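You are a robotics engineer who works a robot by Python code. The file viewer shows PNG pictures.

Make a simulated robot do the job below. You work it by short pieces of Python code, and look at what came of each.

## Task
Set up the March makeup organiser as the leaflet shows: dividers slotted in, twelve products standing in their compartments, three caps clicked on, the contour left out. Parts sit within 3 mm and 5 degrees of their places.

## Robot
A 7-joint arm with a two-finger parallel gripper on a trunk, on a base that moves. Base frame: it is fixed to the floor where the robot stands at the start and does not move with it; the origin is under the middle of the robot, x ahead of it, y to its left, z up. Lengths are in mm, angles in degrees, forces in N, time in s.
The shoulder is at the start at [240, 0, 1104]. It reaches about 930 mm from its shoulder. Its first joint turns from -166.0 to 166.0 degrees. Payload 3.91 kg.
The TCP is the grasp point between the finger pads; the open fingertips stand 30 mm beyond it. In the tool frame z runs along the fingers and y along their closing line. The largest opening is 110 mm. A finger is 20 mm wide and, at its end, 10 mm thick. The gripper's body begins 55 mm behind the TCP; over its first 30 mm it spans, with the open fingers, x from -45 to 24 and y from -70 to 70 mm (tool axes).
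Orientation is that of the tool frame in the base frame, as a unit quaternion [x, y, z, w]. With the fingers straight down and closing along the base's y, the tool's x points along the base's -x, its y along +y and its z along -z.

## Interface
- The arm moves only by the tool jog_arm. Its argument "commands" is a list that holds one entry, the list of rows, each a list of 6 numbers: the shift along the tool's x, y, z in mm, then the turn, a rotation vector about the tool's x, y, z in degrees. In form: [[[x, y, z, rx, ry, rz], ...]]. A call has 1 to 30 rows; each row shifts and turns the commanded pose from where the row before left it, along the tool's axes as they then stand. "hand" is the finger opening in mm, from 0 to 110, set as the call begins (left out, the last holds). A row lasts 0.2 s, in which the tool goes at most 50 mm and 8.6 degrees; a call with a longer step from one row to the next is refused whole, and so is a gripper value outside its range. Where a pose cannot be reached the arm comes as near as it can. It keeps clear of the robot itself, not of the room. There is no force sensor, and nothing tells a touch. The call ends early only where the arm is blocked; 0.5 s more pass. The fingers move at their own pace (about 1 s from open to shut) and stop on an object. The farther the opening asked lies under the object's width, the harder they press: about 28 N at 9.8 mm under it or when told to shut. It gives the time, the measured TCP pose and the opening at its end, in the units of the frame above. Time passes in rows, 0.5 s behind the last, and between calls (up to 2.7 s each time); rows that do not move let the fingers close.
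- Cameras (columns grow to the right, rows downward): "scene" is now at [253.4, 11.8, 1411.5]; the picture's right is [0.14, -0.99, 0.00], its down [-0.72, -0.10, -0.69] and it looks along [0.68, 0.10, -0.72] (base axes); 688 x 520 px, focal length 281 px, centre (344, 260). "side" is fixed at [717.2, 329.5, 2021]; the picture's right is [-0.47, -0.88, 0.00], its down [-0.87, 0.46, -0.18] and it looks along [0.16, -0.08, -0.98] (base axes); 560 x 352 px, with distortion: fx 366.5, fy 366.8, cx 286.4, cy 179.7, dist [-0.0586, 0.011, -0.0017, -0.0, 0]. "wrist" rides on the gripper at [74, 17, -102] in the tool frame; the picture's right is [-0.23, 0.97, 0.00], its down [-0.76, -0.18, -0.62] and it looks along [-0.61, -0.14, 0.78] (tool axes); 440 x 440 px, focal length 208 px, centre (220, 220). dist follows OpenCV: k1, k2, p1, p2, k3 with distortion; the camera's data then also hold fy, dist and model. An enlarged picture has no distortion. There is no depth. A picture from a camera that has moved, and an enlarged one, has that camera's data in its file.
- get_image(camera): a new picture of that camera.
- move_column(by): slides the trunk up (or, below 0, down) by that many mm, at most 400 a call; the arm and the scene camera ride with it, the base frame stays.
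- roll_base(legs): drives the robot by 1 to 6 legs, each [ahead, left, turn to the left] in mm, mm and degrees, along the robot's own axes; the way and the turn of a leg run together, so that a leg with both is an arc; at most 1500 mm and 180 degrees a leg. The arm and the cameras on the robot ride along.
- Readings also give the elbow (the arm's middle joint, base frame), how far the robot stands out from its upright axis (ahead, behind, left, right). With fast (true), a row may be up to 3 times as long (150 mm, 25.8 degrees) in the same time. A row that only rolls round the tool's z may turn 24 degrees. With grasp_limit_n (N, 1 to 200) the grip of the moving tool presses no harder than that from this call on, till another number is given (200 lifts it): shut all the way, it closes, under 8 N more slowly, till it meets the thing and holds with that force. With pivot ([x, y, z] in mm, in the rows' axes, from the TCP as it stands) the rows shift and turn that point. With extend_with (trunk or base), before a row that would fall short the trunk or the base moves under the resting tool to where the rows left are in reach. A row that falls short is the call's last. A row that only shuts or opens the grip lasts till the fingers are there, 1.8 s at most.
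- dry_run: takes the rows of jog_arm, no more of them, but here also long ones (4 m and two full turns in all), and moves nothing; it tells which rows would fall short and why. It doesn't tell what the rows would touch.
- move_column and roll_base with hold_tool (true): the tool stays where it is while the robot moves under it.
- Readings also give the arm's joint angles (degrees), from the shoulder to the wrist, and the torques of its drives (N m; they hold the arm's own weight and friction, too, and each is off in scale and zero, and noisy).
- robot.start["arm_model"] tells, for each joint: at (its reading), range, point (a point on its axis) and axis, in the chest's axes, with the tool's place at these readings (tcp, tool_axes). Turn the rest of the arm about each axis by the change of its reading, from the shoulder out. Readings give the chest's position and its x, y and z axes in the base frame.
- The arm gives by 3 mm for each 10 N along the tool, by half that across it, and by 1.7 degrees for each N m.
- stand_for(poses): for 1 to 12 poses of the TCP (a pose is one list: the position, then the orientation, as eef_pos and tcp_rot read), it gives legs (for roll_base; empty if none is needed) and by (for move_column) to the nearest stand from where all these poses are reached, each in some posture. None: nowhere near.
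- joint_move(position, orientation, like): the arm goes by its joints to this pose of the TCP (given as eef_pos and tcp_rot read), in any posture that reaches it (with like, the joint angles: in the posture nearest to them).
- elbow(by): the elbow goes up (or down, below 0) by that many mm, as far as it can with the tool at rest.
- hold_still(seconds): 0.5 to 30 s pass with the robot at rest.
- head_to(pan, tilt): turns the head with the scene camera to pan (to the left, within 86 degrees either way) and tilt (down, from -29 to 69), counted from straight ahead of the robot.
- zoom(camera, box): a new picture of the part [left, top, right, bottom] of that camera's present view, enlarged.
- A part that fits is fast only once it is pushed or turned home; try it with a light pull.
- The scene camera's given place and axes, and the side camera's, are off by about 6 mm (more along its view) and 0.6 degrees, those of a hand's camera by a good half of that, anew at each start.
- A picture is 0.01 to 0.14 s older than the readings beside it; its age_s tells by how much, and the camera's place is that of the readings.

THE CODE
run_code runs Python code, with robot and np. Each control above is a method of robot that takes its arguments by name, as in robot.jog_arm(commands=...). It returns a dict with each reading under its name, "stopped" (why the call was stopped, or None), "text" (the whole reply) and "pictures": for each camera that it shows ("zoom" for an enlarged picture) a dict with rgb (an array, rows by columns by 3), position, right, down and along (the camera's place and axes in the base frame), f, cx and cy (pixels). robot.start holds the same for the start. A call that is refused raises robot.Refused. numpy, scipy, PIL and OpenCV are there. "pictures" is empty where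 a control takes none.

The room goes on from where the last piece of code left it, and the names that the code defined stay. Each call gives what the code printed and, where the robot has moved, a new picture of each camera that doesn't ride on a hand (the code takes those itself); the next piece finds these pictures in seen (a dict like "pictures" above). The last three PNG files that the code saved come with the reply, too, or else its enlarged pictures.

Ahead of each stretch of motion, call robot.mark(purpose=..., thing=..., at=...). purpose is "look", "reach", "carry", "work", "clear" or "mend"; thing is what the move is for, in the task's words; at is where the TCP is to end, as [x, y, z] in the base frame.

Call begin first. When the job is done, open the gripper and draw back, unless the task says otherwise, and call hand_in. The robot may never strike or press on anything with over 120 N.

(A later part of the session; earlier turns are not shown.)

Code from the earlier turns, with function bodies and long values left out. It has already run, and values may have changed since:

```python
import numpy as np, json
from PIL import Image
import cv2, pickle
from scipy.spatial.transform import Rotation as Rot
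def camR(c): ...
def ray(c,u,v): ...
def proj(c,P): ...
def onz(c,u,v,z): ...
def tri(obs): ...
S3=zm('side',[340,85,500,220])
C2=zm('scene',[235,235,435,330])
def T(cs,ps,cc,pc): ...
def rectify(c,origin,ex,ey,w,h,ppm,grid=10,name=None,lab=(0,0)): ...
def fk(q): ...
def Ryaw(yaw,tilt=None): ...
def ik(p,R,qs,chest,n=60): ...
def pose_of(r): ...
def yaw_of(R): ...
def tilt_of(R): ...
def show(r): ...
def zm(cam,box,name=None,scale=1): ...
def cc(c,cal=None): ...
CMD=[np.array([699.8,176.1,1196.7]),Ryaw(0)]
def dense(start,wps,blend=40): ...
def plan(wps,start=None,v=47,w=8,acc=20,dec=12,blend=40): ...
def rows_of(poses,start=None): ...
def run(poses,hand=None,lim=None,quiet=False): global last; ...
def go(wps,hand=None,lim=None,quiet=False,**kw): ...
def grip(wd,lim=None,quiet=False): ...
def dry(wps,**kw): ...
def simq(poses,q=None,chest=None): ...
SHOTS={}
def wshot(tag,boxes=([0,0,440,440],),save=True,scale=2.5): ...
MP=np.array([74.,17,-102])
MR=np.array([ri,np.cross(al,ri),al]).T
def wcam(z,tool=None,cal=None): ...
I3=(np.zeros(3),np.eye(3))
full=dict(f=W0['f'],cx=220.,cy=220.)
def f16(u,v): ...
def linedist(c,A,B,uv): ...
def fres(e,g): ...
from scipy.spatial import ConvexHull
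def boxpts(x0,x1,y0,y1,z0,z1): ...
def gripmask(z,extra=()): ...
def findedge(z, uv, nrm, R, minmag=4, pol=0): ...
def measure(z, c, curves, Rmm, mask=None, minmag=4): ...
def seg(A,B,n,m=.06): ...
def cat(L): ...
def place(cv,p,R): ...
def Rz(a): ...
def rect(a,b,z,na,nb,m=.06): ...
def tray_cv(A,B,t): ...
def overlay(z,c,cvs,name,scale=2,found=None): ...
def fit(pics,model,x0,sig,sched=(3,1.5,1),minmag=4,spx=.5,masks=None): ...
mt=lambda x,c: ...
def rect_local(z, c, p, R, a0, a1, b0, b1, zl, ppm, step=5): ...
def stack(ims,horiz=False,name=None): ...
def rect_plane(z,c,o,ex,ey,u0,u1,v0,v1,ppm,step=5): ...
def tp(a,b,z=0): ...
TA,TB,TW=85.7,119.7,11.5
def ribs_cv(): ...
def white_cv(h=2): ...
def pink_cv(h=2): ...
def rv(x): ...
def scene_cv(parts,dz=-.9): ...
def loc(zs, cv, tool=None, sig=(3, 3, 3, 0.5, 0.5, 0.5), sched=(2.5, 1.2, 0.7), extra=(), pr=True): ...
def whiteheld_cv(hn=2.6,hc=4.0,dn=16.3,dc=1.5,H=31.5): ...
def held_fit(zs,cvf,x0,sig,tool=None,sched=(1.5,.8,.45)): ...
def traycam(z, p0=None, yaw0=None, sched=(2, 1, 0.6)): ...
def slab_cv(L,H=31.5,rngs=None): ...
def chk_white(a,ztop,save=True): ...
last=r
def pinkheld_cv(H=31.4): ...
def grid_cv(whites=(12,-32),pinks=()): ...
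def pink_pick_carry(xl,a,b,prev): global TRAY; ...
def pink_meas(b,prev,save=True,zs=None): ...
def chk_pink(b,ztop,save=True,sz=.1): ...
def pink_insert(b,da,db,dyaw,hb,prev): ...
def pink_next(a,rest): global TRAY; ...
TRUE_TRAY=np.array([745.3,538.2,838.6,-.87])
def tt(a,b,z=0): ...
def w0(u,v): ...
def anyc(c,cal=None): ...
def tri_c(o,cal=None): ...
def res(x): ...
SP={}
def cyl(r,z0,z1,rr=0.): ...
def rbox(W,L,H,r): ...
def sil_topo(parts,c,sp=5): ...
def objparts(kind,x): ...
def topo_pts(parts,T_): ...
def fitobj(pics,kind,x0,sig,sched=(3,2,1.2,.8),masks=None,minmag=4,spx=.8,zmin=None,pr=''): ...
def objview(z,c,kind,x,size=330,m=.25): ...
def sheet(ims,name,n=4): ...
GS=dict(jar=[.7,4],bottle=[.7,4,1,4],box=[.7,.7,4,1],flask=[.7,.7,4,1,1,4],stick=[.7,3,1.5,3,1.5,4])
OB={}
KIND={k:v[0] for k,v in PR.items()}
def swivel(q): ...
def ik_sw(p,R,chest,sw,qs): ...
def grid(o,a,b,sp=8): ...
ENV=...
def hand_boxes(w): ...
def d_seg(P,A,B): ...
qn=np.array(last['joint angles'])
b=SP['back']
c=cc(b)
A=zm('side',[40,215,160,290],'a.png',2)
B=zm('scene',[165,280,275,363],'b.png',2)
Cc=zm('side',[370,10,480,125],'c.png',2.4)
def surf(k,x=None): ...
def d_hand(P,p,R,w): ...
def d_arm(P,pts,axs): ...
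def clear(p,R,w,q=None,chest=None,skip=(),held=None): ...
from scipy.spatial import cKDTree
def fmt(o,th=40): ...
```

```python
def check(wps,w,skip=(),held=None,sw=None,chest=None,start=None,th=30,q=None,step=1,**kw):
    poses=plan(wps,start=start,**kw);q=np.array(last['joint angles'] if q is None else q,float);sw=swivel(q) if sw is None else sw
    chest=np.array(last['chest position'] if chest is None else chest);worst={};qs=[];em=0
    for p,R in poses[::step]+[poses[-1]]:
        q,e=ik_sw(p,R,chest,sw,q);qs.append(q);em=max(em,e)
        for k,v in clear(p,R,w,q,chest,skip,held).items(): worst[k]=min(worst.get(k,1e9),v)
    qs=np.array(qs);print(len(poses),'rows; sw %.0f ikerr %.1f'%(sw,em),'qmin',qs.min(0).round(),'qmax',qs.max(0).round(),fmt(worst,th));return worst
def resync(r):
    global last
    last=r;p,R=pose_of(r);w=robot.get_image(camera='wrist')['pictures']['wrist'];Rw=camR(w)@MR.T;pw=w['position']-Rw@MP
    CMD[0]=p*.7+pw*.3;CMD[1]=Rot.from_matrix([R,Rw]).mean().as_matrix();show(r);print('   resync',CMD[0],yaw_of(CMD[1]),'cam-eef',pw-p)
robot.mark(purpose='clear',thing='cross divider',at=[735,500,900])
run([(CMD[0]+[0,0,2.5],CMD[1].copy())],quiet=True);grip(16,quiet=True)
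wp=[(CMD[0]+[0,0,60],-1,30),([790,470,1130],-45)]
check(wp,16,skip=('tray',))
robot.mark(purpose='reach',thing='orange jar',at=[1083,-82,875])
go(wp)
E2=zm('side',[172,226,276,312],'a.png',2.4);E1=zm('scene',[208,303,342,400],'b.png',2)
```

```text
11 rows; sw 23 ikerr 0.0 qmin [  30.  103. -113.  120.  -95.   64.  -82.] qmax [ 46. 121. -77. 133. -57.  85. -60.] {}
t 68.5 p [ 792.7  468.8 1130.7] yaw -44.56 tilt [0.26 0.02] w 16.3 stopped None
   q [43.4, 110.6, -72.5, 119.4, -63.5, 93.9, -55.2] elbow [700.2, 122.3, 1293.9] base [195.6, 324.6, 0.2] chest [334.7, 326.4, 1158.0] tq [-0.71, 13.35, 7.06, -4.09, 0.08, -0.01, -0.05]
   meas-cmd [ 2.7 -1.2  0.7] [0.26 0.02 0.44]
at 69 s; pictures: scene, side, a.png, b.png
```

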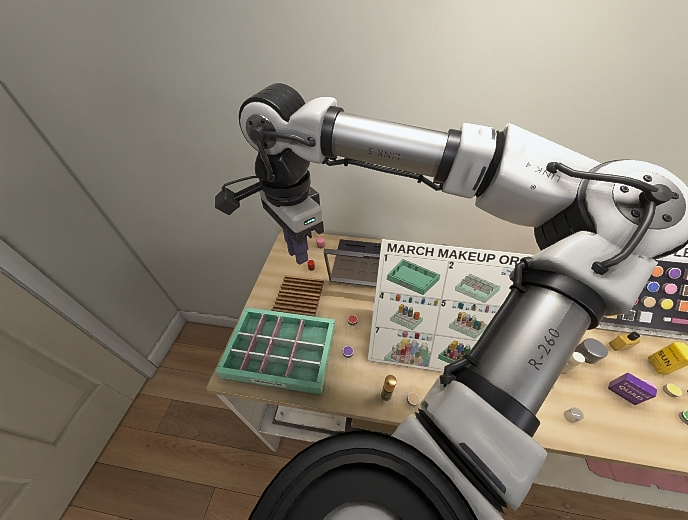

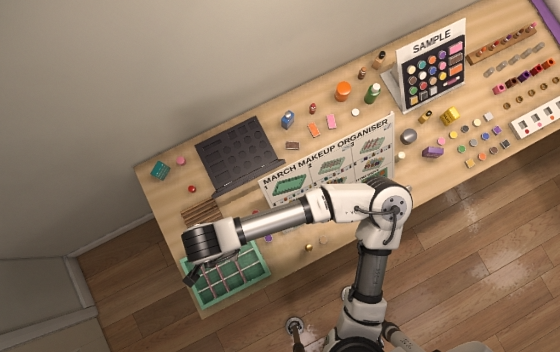

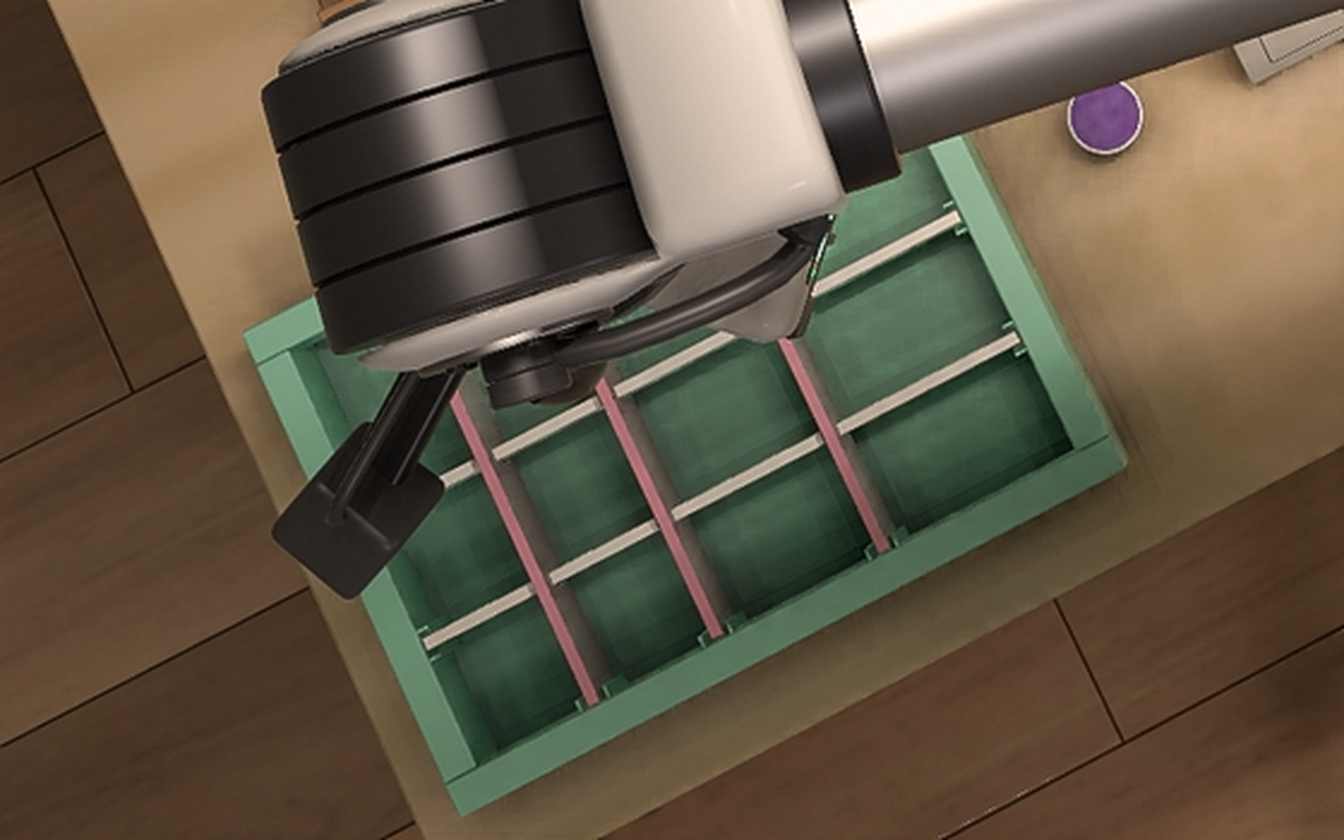

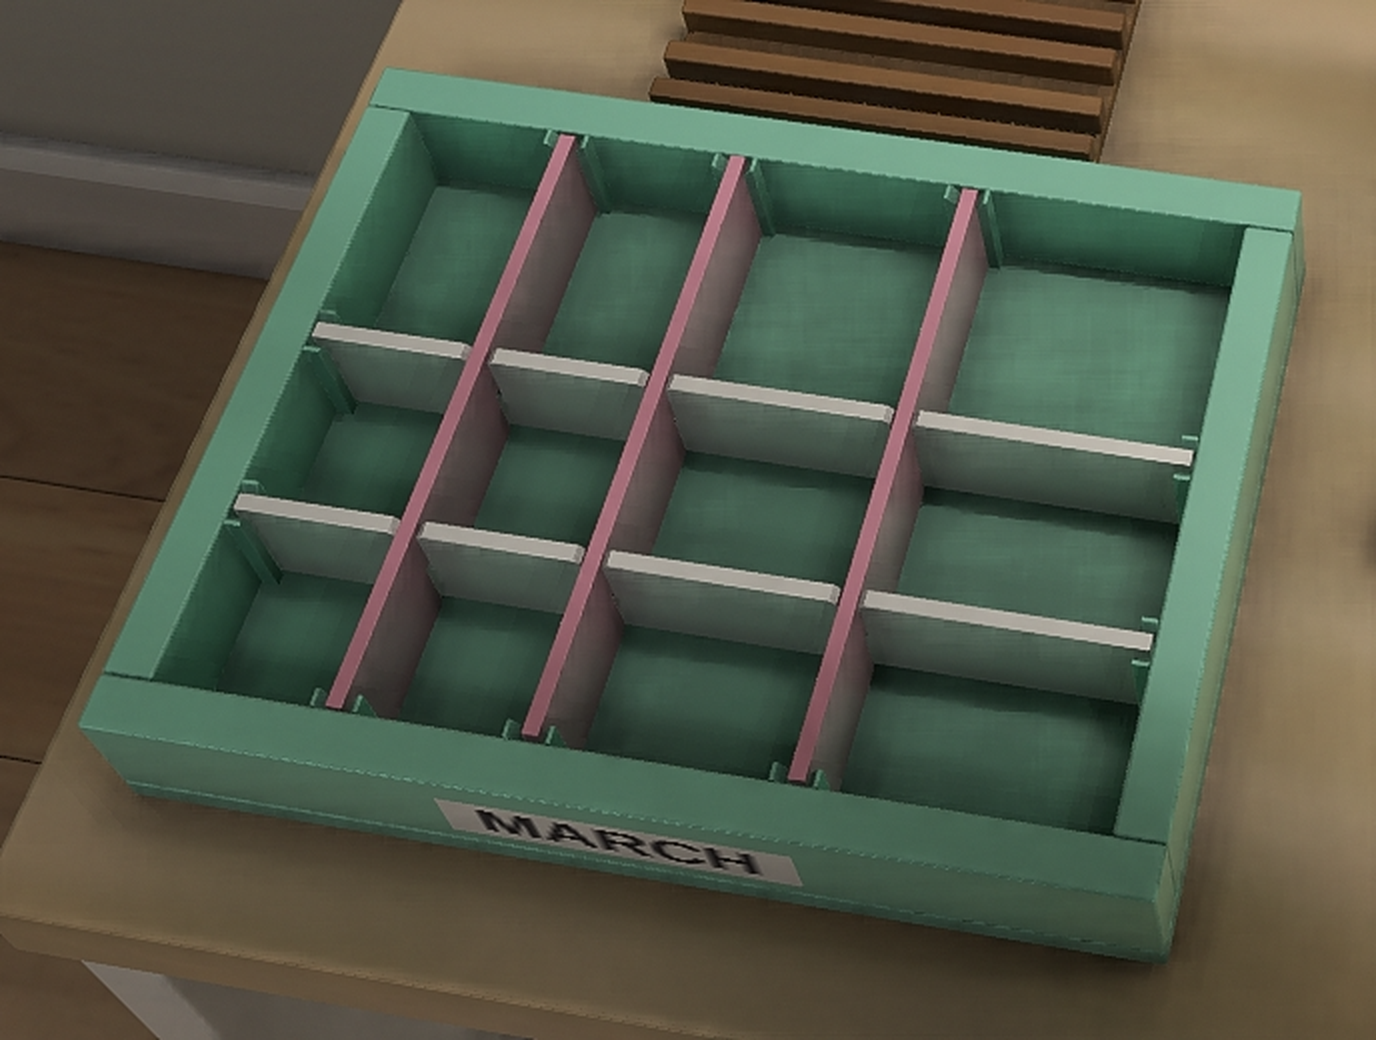

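```python
r=robot.roll_base(legs=[[50,-270,0]]);resync(r);print('swivel',swivel(r['joint angles']))
o=OB['orange']
wp=[([960,60,1130],-70,80),([o[0],o[1],1020],-90.9,40),([o[0],o[1],950],-90.9)]
check(wp,66)
for sw in(10,20,30): check([([o[0],o[1],872],-90.9)],66,skip=('orange',),sw=sw,start=(np.array([o[0],o[1],950]),Ryaw(-90.9)),th=60)
```

```text
t 71.3 p [ 843.8  195.5 1131.2] yaw -45.28 tilt [0.15 0.06] w 16.3 stopped None
   q [43.4, 110.7, -72.6, 119.5, -63.5, 93.8, -54.8] elbow [749.1, -153.5, 1294.2] base [240.5, 52.3, -0.2] chest [386.3, 53.4, 1158.4] tq [-0.92, 13.09, 6.67, -4.04, -0.02, 0.04, 0.02]
   resync [ 843.42  195.92 1130.72] -45.263450356829935 cam-eef [-1.28  1.41 -1.58]
swivel 10.453293512686837
13 rows; sw 10 ikerr 0.0 qmin [ 45.  96. -98.  76. -82.  83. -65.] qmax [ 55. 111. -73. 119. -64.  94. -55.] {}
5 rows; sw 10 ikerr 0.0 qmin [  49.   90. -102.   74.  -87.   78.  -65.] qmax [ 50.  95. -99.  76. -83.  83. -64.] {'arm-leaflet': 16, 'hand-wall': 43, 'hand-green': 46, 'arm-wall': 48}
5 rows; sw 20 ikerr 0.0 qmin [  47.   96. -111.   74.  -78.   72.  -66.] qmax [  49.  101. -107.   76.  -75.   77.  -65.] {'arm-leaflet': 28, 'hand-wall': 43, 'hand-green': 46, 'arm-wall': 48}
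5 rows; sw 30 ikerr 0.0 qmin [  45.  101. -119.   74.  -70.   66.  -68.] qmax [  47.  107. -115.   76.  -66.   71.  -67.] {'arm-leaflet': 40, 'hand-wall': 43, 'hand-green': 46, 'arm-wall': 49}
at 71 s; pictures: scene, side
```

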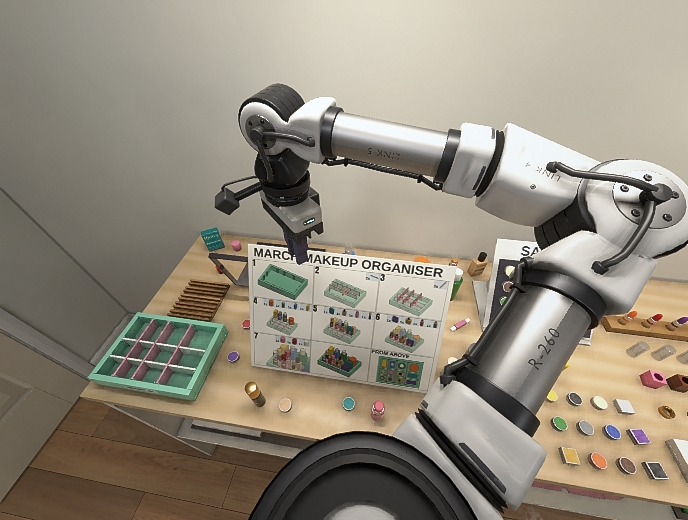

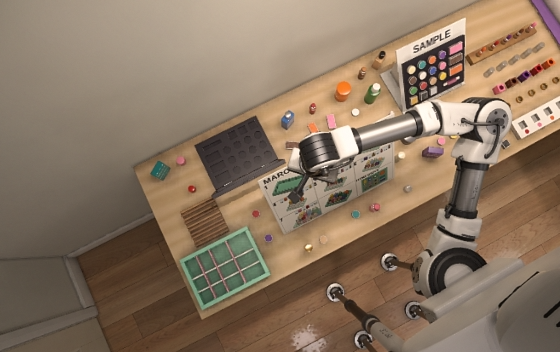

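```python
def boxfor(P,tool=None,m=14,minsz=74):
    c=wcam(full,tool or CMD);q=proj(c,P);lo=q.min(0)-m;hi=q.max(0)+m;s=min(440,max(minsz,(hi-lo).max()));ce=np.clip((lo+hi)/2,s/2,440-s/2)
    return [int(ce[0]-s/2),int(ce[1]-s/2),min(440,int(ce[0]-s/2)+int(s)),min(440,int(ce[1]-s/2)+int(s))]
def look_obj(k,free_shape=True,name='a.png',x0=None,sched=(4,2.5,1.5,.8),zs=.5,zmin=None):
    x0=OB[k].copy() if x0 is None else np.array(x0,float);kind=KIND[k]
    z=wshot('%s_%d'%(k,len(SHOTS)),[boxfor(np.vstack(objparts(kind,x0)))],save=False)[0];c=wcam(z,CMD)
    sig=[3,3,zs,3 if kind in('box','flask') else 0,0,0]+[(g*.25 if free_shape else 0) for g in GS[kind]]
    x=fitobj([(z,c)],kind,x0,sig,sched=sched,pr=k,zmin=zmin);print('   vs map',(x-OB[k])[:4])
    I=objview(z,c,kind,x,600,.12)
    if name: I.save(name)
    return x,I,z
go(wp,hand=66);print('swivel',swivel(last['joint angles']))
x,I1,z=look_obj('orange',name=None);xo=x
xg,I2,z=look_obj('green',name=None)
stack([I1,I2],True,'a.png');wshot('or_full',save=False);Image.fromarray(SHOTS['or_full'][0]['rgb']).resize((880,880)).save('b.png')
```

```text
t 74.4 p [1083.6  -83.7  950.5] yaw -90.81 tilt [ 0.16 -0.16] w 65.9 stopped None
   q [50.2, 94.1, -95.6, 75.3, -84.4, 85.4, -64.6] elbow [739.2, -205.0, 1180.6] base [240.6, 52.0, -0.2] chest [385.4, 52.8, 1158.2] tq [-0.05, 20.83, 7.59, -1.44, 0.11, -0.1, -0.04]
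   meas-cmd [ 0.46 -1.52  0.5 ] [ 0.16 -0.16  0.09]
swivel 6.962141973298233
orange [1081.78  -82.32  799.9     0.      0.      0.     48.2    64.9 ] n [87] med 0.27 inl 0.85 sd [0.07 0.16 0.46 0.  ]
   vs map [-1.36 -0.15 -0.1   0.  ]
green [1024.44 -164.31  799.93    0.      0.      0.     39.51   81.69   23.87  106.7 ] n [58] med 0.25 inl 0.91 sd [0.17 0.34 0.49 0.  ]
   vs map [-0.79  0.08 -0.27  0.  ]
at 74 s; pictures: scene, side, a.png, b.png
```

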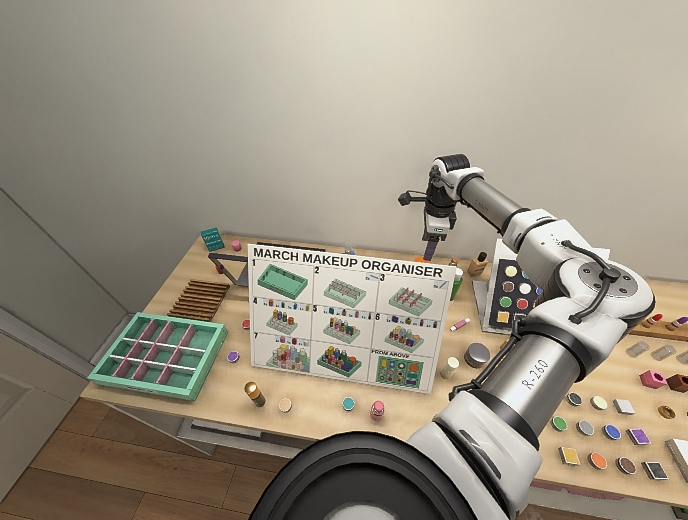

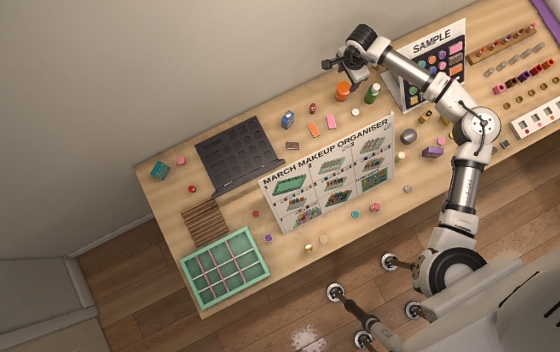

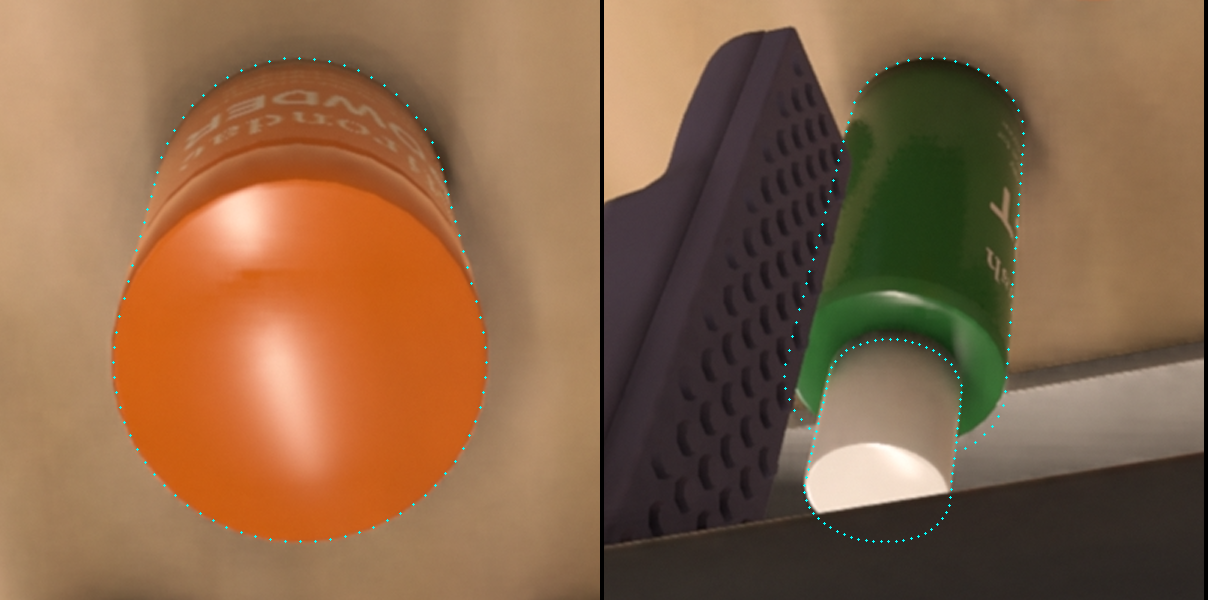

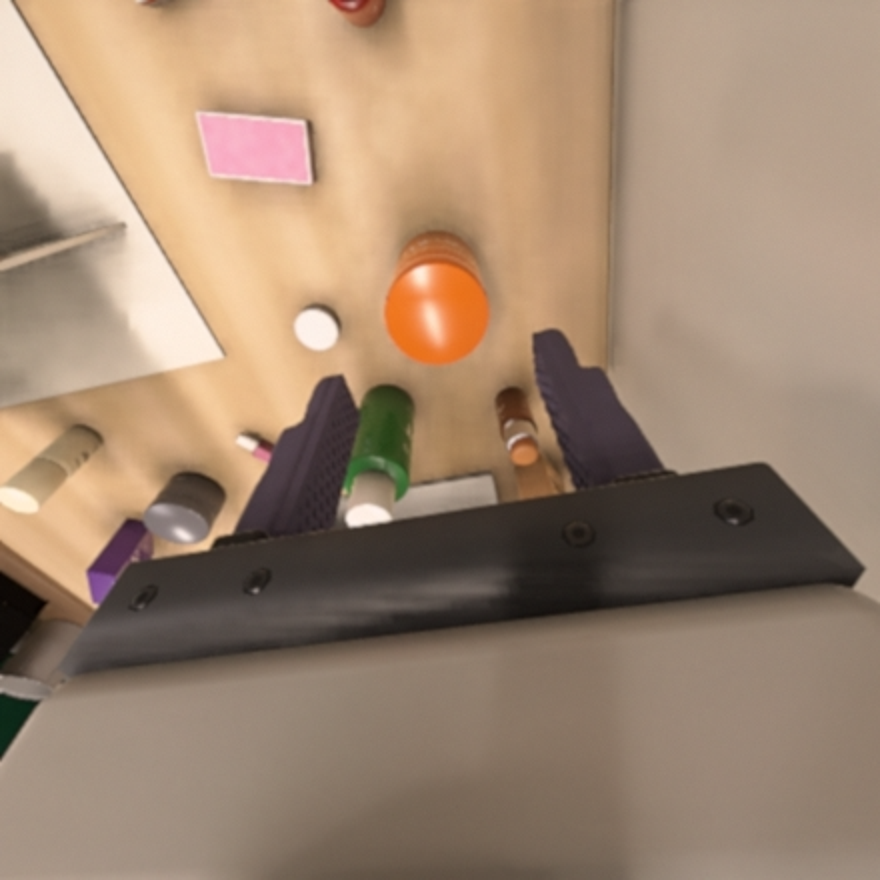

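```python
r=robot.elbow(by=85);last=r;show(r);print('swivel',swivel(r['joint angles']))
OB['orange'][6:]=[48.2,65.2];OB['green'][6:]=[39.6,82,23.8,106]
wp=[([xo[0],xo[1],871],-90.9)]
w_=check(wp,66,skip=('orange',),th=50);assert min(w_.values())>25
go(wp);print('swivel',swivel(last['joint angles']))
x,I1,z=look_obj('orange',x0=np.r_[xo[:6],OB['orange'][6:]],zs=1,free_shape=False);print('obj-tool',x[:3]-CMD[0])
```

```text
t 75.5 p [1083.6  -83.5  950.4] yaw -90.81 tilt [ 0.16 -0.16] w 65.9 stopped None
   q [45.0, 110.4, -119.0, 75.3, -60.9, 69.3, -69.8] elbow [750.4, -172.8, 1266.2] base [240.6, 52.0, -0.2] chest [384.8, 52.5, 1155.8] tq [0.08, 20.3, 6.73, -4.77, -0.07, 0.06, -0.02]
swivel 34.96680825415103
5 rows; sw 35 ikerr 0.0 qmin [  43.  104. -123.   74.  -65.   64.  -69.] qmax [  45.  110. -119.   75.  -62.   69.  -68.] {'hand-wall': 43, 'arm-leaflet': 44, 'hand-green': 44}
t 76.8 p [1080.6  -82.5  871.4] yaw -90.81 tilt [ 0.16 -0.16] w 65.9 stopped None
   q [44.5, 101.7, -120.2, 74.3, -68.6, 65.0, -67.5] elbow [758.0, -176.0, 1213.2] base [240.6, 52.0, -0.2] chest [385.7, 53.9, 1159.5] tq [-0.79, 21.06, 6.72, -3.35, 0.1, -0.05, 0.0]
   meas-cmd [-1.18 -0.18  0.4 ] [ 0.16 -0.16  0.09]
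swivel 31.353676643083404
orange [1083.11  -83.05  801.8     0.      0.      0.     48.2    65.2 ] n [82] med 0.28 inl 0.82 sd [0.06 0.12 0.17 0.  ]
   vs map [-0.03 -0.87  1.8   0.  ]
obj-tool [  1.33  -0.73 -69.2 ]
at 77 s; pictures: scene, side, a.png
```

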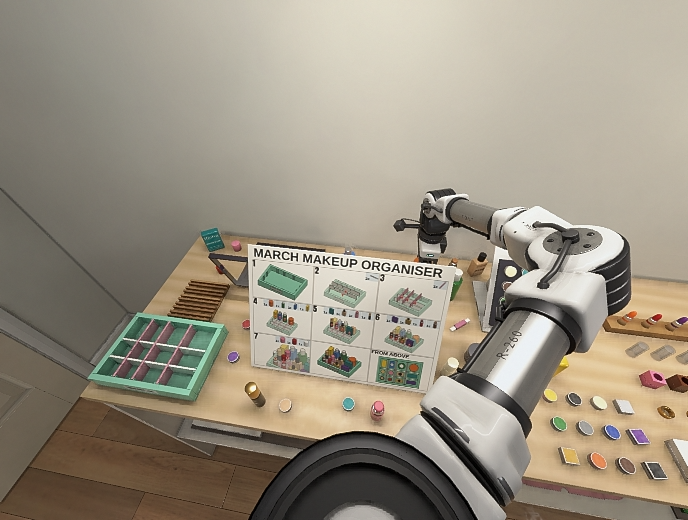

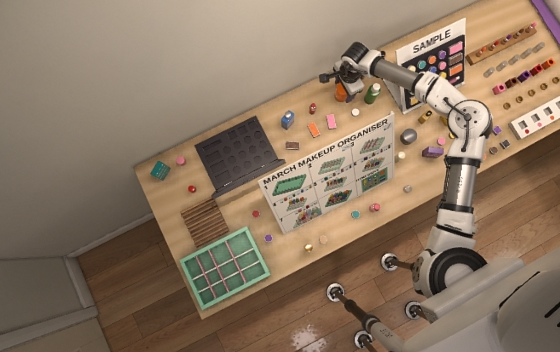

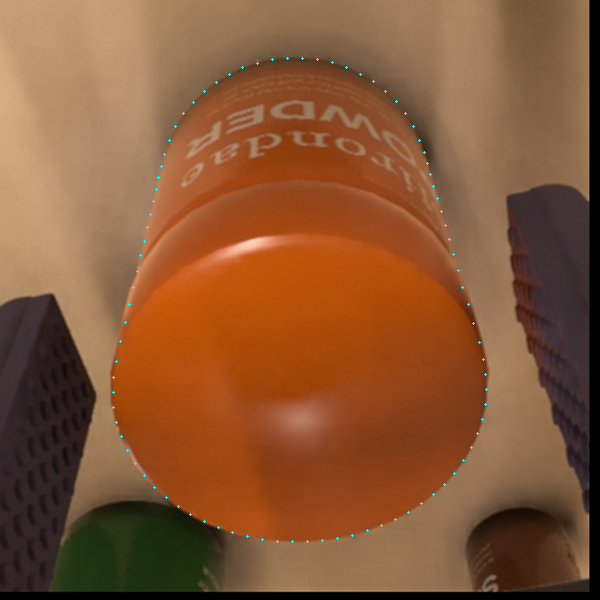

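```python
TGT=dict(orange=(44,-74,0),green=(44,-8,0),blue=(44,44,-90),sun=(44,88,-90),teal=(-10,-74,0),base=(-10,-8,0),cheek=(-10,44,0),masc=(-10,88,0),quad=(-54,-74,0),glow=(-54,-8,0),red=(-54,44,0),brown=(-54,88,0))
FLOOR=-31.3;HELD={}
def take(k,x,lim=18,dyaw=0,ztab=None):
    R=Rz(dyaw)@CMD[1];p=np.r_[x[:2],CMD[0][2]]
    if np.linalg.norm(p-CMD[0])>.7 or abs(dyaw)>1: run([(p,R)],quiet=True)
    grip(0,lim=lim,quiet=True);print('grip width',last['gripper_width'])
    zt=799.5 if ztab is None else ztab
    xx=x.copy();xx[:2]=CMD[0][:2];xx[2]=zt
    HELD.clear();HELD.update(k=k,off=CMD[1].T@(xx[:3]-CMD[0]),dyaw=x[3]-yaw_of(CMD[1]),drop=CMD[0][2]-zt,cloud=(surf(k,xx)-CMD[0])@CMD[1],w=last['gripper_width'],zvis=x[2]-CMD[0][2])
    ENV.pop(k,None)
def hover_pt(k,gap=10): return tt(TGT[k][0],TGT[k][1],gap+HELD['drop'])
take('orange',x)
h=hover_pt('orange')
wp=[(CMD[0]+[0,0,130],-90.9,60),([985,350,1105],-90.9,90),([860,450,1090],-90.9,60),(h+[0,0,60],-90.9,40),(h,-90.9)]
w_=check(wp,48,held=HELD['cloud'],th=50);w_=check(wp,48,held=HELD['cloud'],th=50,sw=12)
```

```text
grip width 47.9
23 rows; sw 31 ikerr 0.0 qmin [  -8.  102. -120.   74.  -72.   64.  -68.] qmax [  46.  122. -103.  102.  -57.   81.   12.] {'held-tray': 12, 'hand-leaflet': 35, 'held-leaflet': 42, 'hand-wall': 43, 'held-lid': 47, 'arm-leaflet': 48, 'arm-wall': 50}
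23 rows; sw 12 ikerr 0.0 qmin [  -4.   92. -104.   74.  -85.   77.  -65.] qmax [ 50. 109. -88. 102. -72.  93.  15.] {'held-tray': 12, 'arm-leaflet': 24, 'hand-leaflet': 35, 'held-leaflet': 42, 'hand-wall': 43, 'held-lid': 47, 'arm-wall': 48}
at 79 s; pictures: scene, side
```

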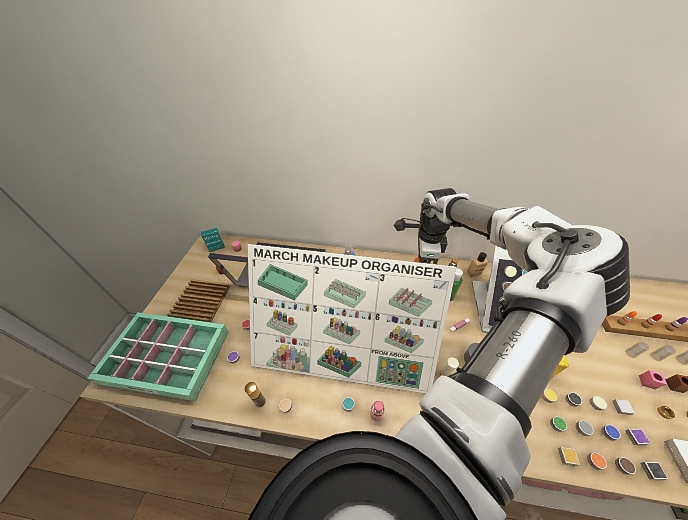

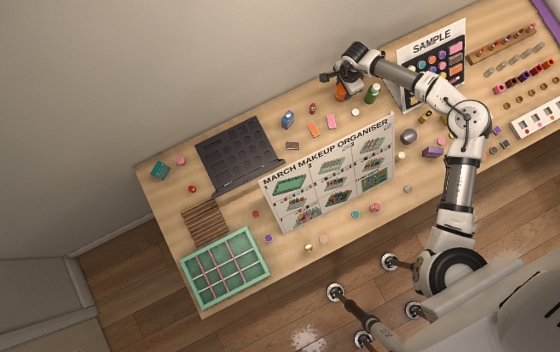

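```python
GRID=grid_cv(pinks=(66,22,-38));PLACED={}
TB4=([0,0,440,440],[0,0,160,160],[140,0,300,160],[280,0,440,160],[0,130,160,290],[280,110,440,270])
def loc_tray(zs,extra_world=(),extra_tool=(),tool=None,x0=None,pr=True,sched=(3.5,2,1.2,.7)):
    tool=tool or CMD;pics=[(z,wcam(z,tool)) for z in zs];ex=list(extra_tool)+[(P-tool[0])@tool[1] for P in extra_world]
    c0=wcam(zs[0],I3);ex=[P for P in ex if ((P-c0['position'])@camR(c0))[:,2].min()>5]
    m=lambda x,c:place(GRID,x[:3],rv([x[3],x[4],0])@Rz(x[5]))
    x,i=fit(pics,m,np.r_[TRUE_TRAY[:3],0,0,TRUE_TRAY[3]] if x0 is None else x0,(3,3,3,.1,.1,.3),sched,masks=[gripmask(z,ex) for z in zs])
    if pr: print('tray seen',x,'n',i['n'],'med %.2f inl %.2f'%(i['med'],i['inl']),'sd',i['sd'])
    return x,rv([x[3],x[4],0])@Rz(x[5])
def grow(P,m=2.5):
    v=P[ConvexHull(P).vertices];c=v.mean(0);d=v-c;return v+d/np.linalg.norm(d,axis=1)[:,None]*m
def placed_world(skip=()): return [grow(p) for k in PLACED if k not in skip for p in objparts(KIND[k],PLACED[k])]
def hover_meas(k,zmin=None,tilt=1.5):
    kind=KIND[k];x0=OB[k].copy();x0[:3]=CMD[0]+CMD[1]@HELD['off'];x0[2]=CMD[0][2]+HELD['zvis'];x0[3]=yaw_of(CMD[1])+HELD['dyaw'];x0[4:6]=0
    zs=wshot('hov_%s_%d'%(k,len(SHOTS)),list(TB4)+[boxfor(np.vstack(objparts(kind,x0)))],save=False);z=zs[-1];c=wcam(z,CMD)
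    x=fitobj([(z,c)],kind,x0,[1.5,1.5,.4,2 if kind in('box','flask') else 0,tilt,tilt]+[0]*len(GS[kind]),sched=(2.5,1.5,1,.7),pr='held',zmin=zmin)
    xt,Rt=loc_tray(zs[:-1],placed_world(),[(grow(p)-CMD[0])@CMD[1] for p in objparts(kind,x)])
    Ro=rv([x[4],x[5],0]);mid=x[:3]+Ro@[0,0,HELD['drop']*.45]
    b=Rt.T@(x[:3]-xt[:3]);mm=Rt.T@(mid-xt[:3]);dy=(x[3]-xt[5]-TGT[k][2]+90)%180-90 if kind in('box','flask') else 0
    print('bottom in tray',b,'mid',mm,'target',TGT[k][:2],'yaw err %.2f'%dy,'tool z in tray %.2f'%(CMD[0][2]-xt[2]),'width',last['gripper_width'])
    I=overlay(zs[0],wcam(zs[0],CMD),[place(GRID,xt[:3],Rt)],None,1.8);stack([I,objview(z,c,kind,x,560,.12)],True,'a.png')
    return dict(x=x,xt=xt,Rt=Rt,b=b,mid=mm,dy=dy)
robot.mark(purpose='carry',thing='orange jar',at=[float(v) for v in tt(44,-74,FLOOR+HELD['drop']).round()])
go(wp);print('swivel',swivel(last['joint angles']))
M=hover_meas('orange')
```

```text
t 83.9 p [786.1 463.5 920.8] yaw -90.81 tilt [ 0.32 -0.16] w 47.9 stopped None
   q [-4.6, 100.4, -103.2, 101.8, -82.3, 74.8, 14.9] elbow [837.7, 114.6, 1210.0] base [240.6, 52.0, -0.2] chest [384.6, 52.8, 1156.4] tq [-0.13, 17.75, 8.25, -1.77, 0.08, 0.02, -0.07]
   meas-cmd [-2.07 -0.04  0.7 ] [ 0.32 -0.16  0.09]
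swivel 16.415973889258687
held [788.08 464.03 850.84   0.    -0.17  -0.04  48.2   65.2 ] n [56] med 0.18 inl 1.00 sd [0.12 0.12 0.34 0.  ]
tray seen [747.02 537.63 837.76  -0.33   0.12  -0.99] n 460 med 0.22 inl 0.96 sd [0.02 0.02 0.06 0.05 0.04 0.02]
bottom in tray [ 42.29 -72.95  12.75] mid [ 42.2  -73.04  44.92] target (44, -74) yaw err 0.00 tool z in tray 82.34 width 47.9
at 84 s; pictures: scene, side, a.png
```

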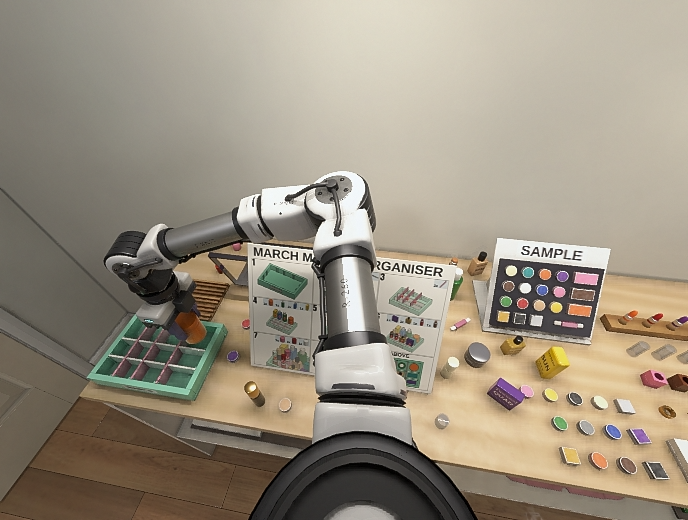

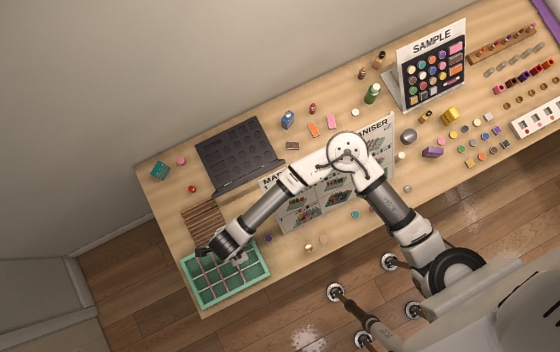

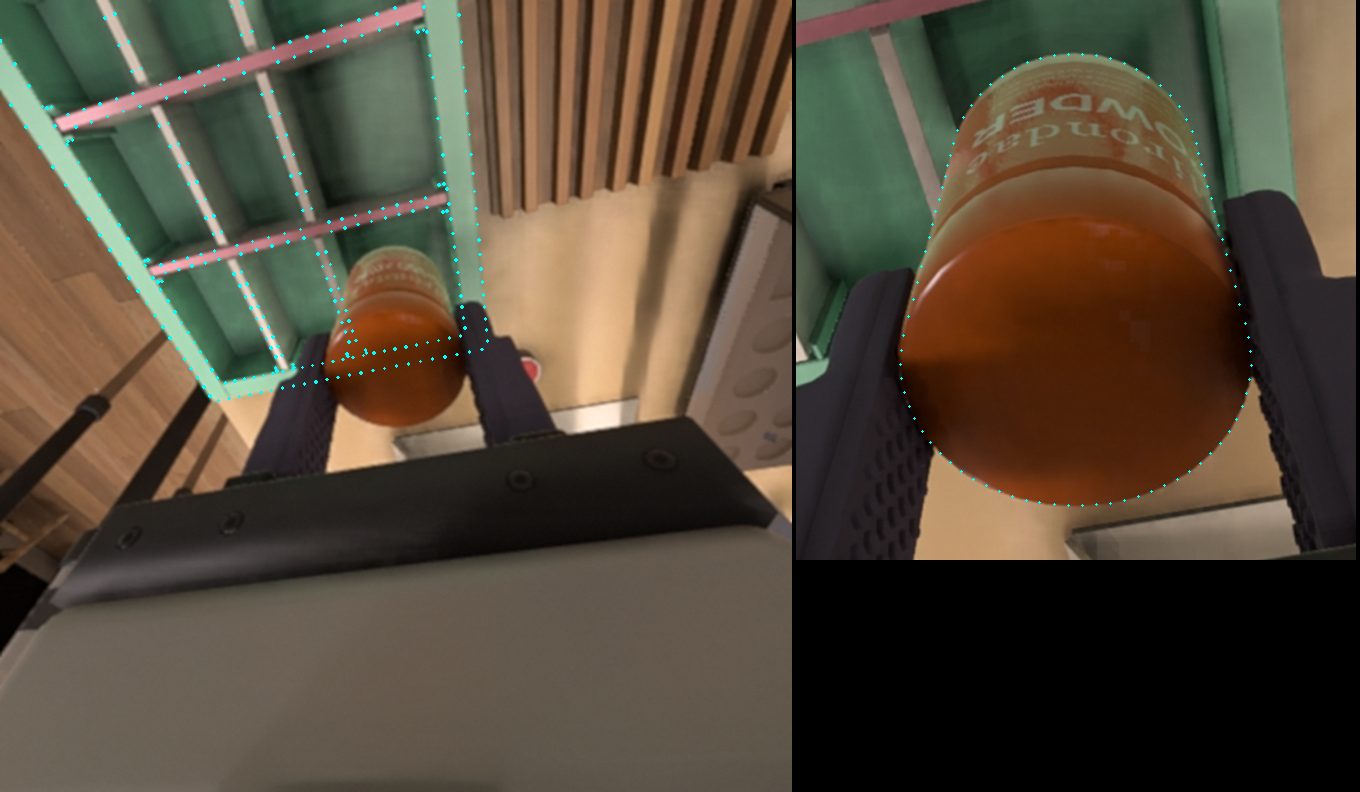

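```python
def set_down(k,M,over=1.0,opn=8,hgap=None):
    a,b=TGT[k][:2];d=Rz(M['xt'][5])@[a-M['mid'][0],b-M['mid'][1],0];R=Rz(-M['dy'])@CMD[1]
    gap=(M['b'][2]+(CMD[0][2]-M['xt'][2]-HELD['drop']))/2 if hgap is None else hgap
    p=CMD[0]+d;z0=last['eef_pos'][2]-CMD[0][2]
    go([(p+[0,0,-min(gap*.6,7)],R,4),(p+[0,0,-(gap-FLOOR+over)],R)],v=14,acc=8,dec=3,quiet=True)
    print('lowered by %.1f, held back by %.1f'%(gap-FLOOR+over,last['eef_pos'][2]-CMD[0][2]-z0),'tq',last['joint torques'])
    robot.mark(purpose='clear',thing=NAMES[k],at=[float(v) for v in (CMD[0]+[0,0,60]).round()])
    grip(HELD['w']+opn,quiet=True)
    x=OB[k].copy();x[:3]=tt(a,b,FLOOR);x[3]=TRUE_TRAY[3]+TGT[k][2];x[4:6]=0;PLACED[k]=x;ENV['in_'+k]=surf(k,x)
    return verify_placed(k)
def verify_placed(k,name='b.png'):
    x0=PLACED[k].copy();kind=KIND[k]
    zs=wshot('ver_%s_%d'%(k,len(SHOTS)),list(TB4)+[boxfor(np.vstack(objparts(kind,x0)))],save=False);z=zs[-1];c=wcam(z,CMD)
    xt,Rt=loc_tray(zs[:-1],placed_world(),pr=False)
    x0[:3]=xt[:3]+Rt@[TGT[k][0],TGT[k][1],FLOOR];x0[3]=xt[5]+TGT[k][2];x0[4:6]=xt[3:5]
    x=fitobj([(z,c)],kind,x0,[1.5,1.5,.3,2 if kind in('box','flask') else 0,0,0]+[0]*len(GS[kind]),sched=(2.5,1.5,1,.7),pr='placed',zmin=xt[2]+1)
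    print('   stands at',Rt.T@(x[:3]-xt[:3]),'target',TGT[k][:2],'yaw err %.2f'%(x[3]-xt[5]-TGT[k][2]))
    if name: objview(z,c,kind,x,560,.2).save(name)
NAMES=dict(orange='orange jar',green='green bottle',blue='blue bottle',sun='yellow sun cream',teal='teal brow soap',base='foundation bottle',cheek='pink cheek stick',masc='mascara',quad='purple quad box',glow='gold glow bottle',red='red lipstick',brown='brown stick',pinkcap='pink cap',redcap='red cap',clearcap='clear cap')
set_down('orange',M)
g=xg
wp=[(CMD[0]+[0,0,70],-90.9,40),([880,430,1070],-90.9,70),([985,330,1080],-90.9,70),([g[0]+10,g[1]+60,1040],-90.9,50),([g[0],g[1],975],-90.9)]
w_=check(wp,58,th=50);w_=check(wp,58,th=50,sw=5)
```

```text
lowered by 44.1, held back by 1.1 tq [-0.65, 16.35, 7.16, -1.68, -0.07, -0.11, 0.01]
placed [789.77 461.24 806.3   -0.96  -0.45   0.04  48.2   65.2 ] n [33] med 0.33 inl 0.79 sd [0.1  0.29 0.28 0.  ]
   stands at [ 44.69 -75.36 -31.12] target (44, -74) yaw err 0.00
22 rows; sw 16 ikerr 0.0 qmin [  -5.   98. -106.   84.  -85.   73.  -70.] qmax [ 63. 110. -92. 101. -69.  88.  15.] {'hand-in_orange': 3, 'hand-tray': 18, 'hand-leaflet': 27, 'hand-green': 41, 'hand-lid': 44}
22 rows; sw 5 ikerr 0.0 qmin [ -3.  89. -99.  84. -92.  82. -69.] qmax [ 64. 103. -84. 101. -78.  96.  15.] {'hand-in_orange': 3, 'hand-tray': 18, 'arm-leaflet': 21, 'hand-leaflet': 27, 'hand-green': 41, 'hand-lid': 44}
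at 86 s; pictures: scene, side, b.png
```

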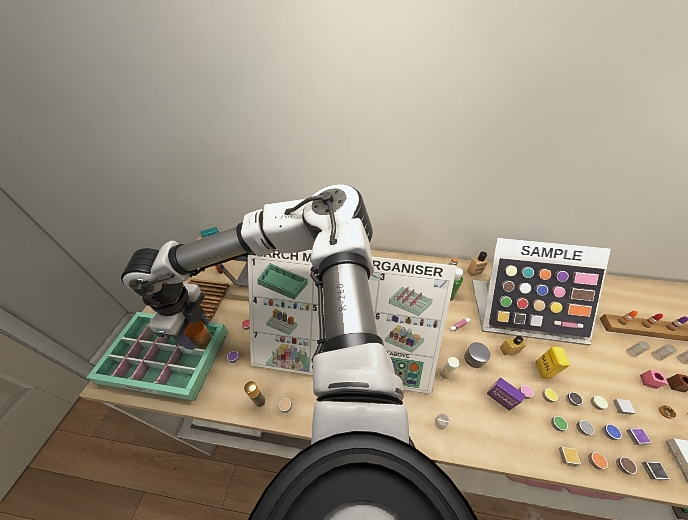

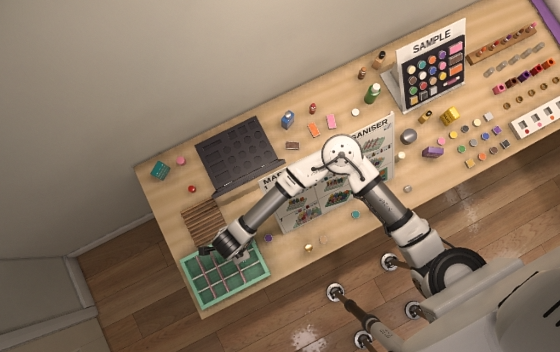

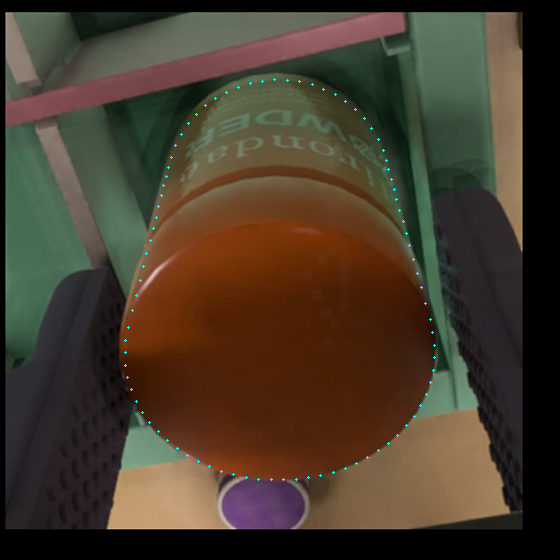

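```python
def side_check(keys=None,name='c.png',scene=False):
    E2=zm('side',[172,226,276,312]);c2=cc(E2);pw=placed_world();ims=[]
    def wmask(z,c,L):
        m=np.zeros(z['rgb'].shape[:2],np.uint8)
        for P in L:
            q=proj(c,P);cv2.fillConvexPoly(m,q[ConvexHull(q).vertices].astype(np.int32),1)
        return m
    x,i=fit([(E2,c2)],lambda x,c:place(GRID,x[:3],Rz(x[3])),np.r_[TRUE_TRAY],[3,3,.02,.5],(2,1,.6),masks=[wmask(E2,c2,pw)]);print('side: tray',x,i['n'],'%.2f'%i['med'])
    E3=zm('side',[180,228,272,304]);c3=cc(E3);out={}
    for k in keys or PLACED:
        kind=KIND[k];x0=PLACED[k].copy()
        y=fitobj([(E3,c3)],kind,x0,[1.5,1.5,0,2 if kind in('box','flask') else 0,0,0]+[0]*len(GS[kind]),sched=(2.5,1.5,1),pr=None,zmin=x[2]+1,masks=[np.zeros(E3['rgb'].shape[:2],np.uint8)])
        e=Rz(x[3]).T@(y[:3]-x[:3]);out[k]=y;print('   %s: off by (%.1f, %.1f) mm, %.1f deg'%(k,e[0]-TGT[k][0],e[1]-TGT[k][1],y[3]-x0[3]))
    cvs=[topo_pts(objparts(KIND[k],y),sil_topo(objparts(KIND[k],y),c3))[0] for k,y in out.items()]
    if name: overlay(E3,c3,cvs,name,2.4)
    return out
robot.mark(purpose='reach',thing='green bottle',at=[1025,-164,892])
OB['orange'][7]=66.3;PLACED['orange'][7]=66.3
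go(wp,hand=58);print('swivel',swivel(last['joint angles']))
xg,I2,z=look_obj('green')
check([([xg[0],xg[1],892],-90.9)],58,skip=('green',),th=50)
o_=side_check()
```

```text
t 91.3 p [1024.3 -166.   976.1] yaw -90.81 tilt [-0.08 -0.08] w 58.1 stopped None
   q [63.5, 97.5, -94.9, 83.6, -82.0, 86.0, -69.9] elbow [675.7, -251.9, 1199.0] base [240.6, 52.0, -0.2] chest [384.6, 52.8, 1156.4] tq [-0.58, 19.57, 7.96, -1.75, -0.12, -0.08, 0.07]
   meas-cmd [-0.14 -1.69  1.1 ] [-0.08 -0.08  0.09]
swivel 8.666439188242709
green [1022.82 -163.29  799.92    0.      0.      0.     39.49   80.01   23.92  105.5 ] n [152] med 0.37 inl 0.88 sd [0.06 0.17 0.46 0.  ]
   vs map [-2.41  1.1  -0.28  0.  ]
5 rows; sw 9 ikerr 0.0 qmin [  63.   91. -100.   84.  -87.   80.  -69.] qmax [ 64.  97. -95.  84. -83.  85. -69.] {'hand-sample': 32, 'hand-brown': 43}
side: tray [745.34 538.41 838.61  -0.92] 447 0.25
   orange: off by (1.0, 0.0) mm, 0.0 deg
at 91 s; pictures: scene, side, a.png, c.png
```

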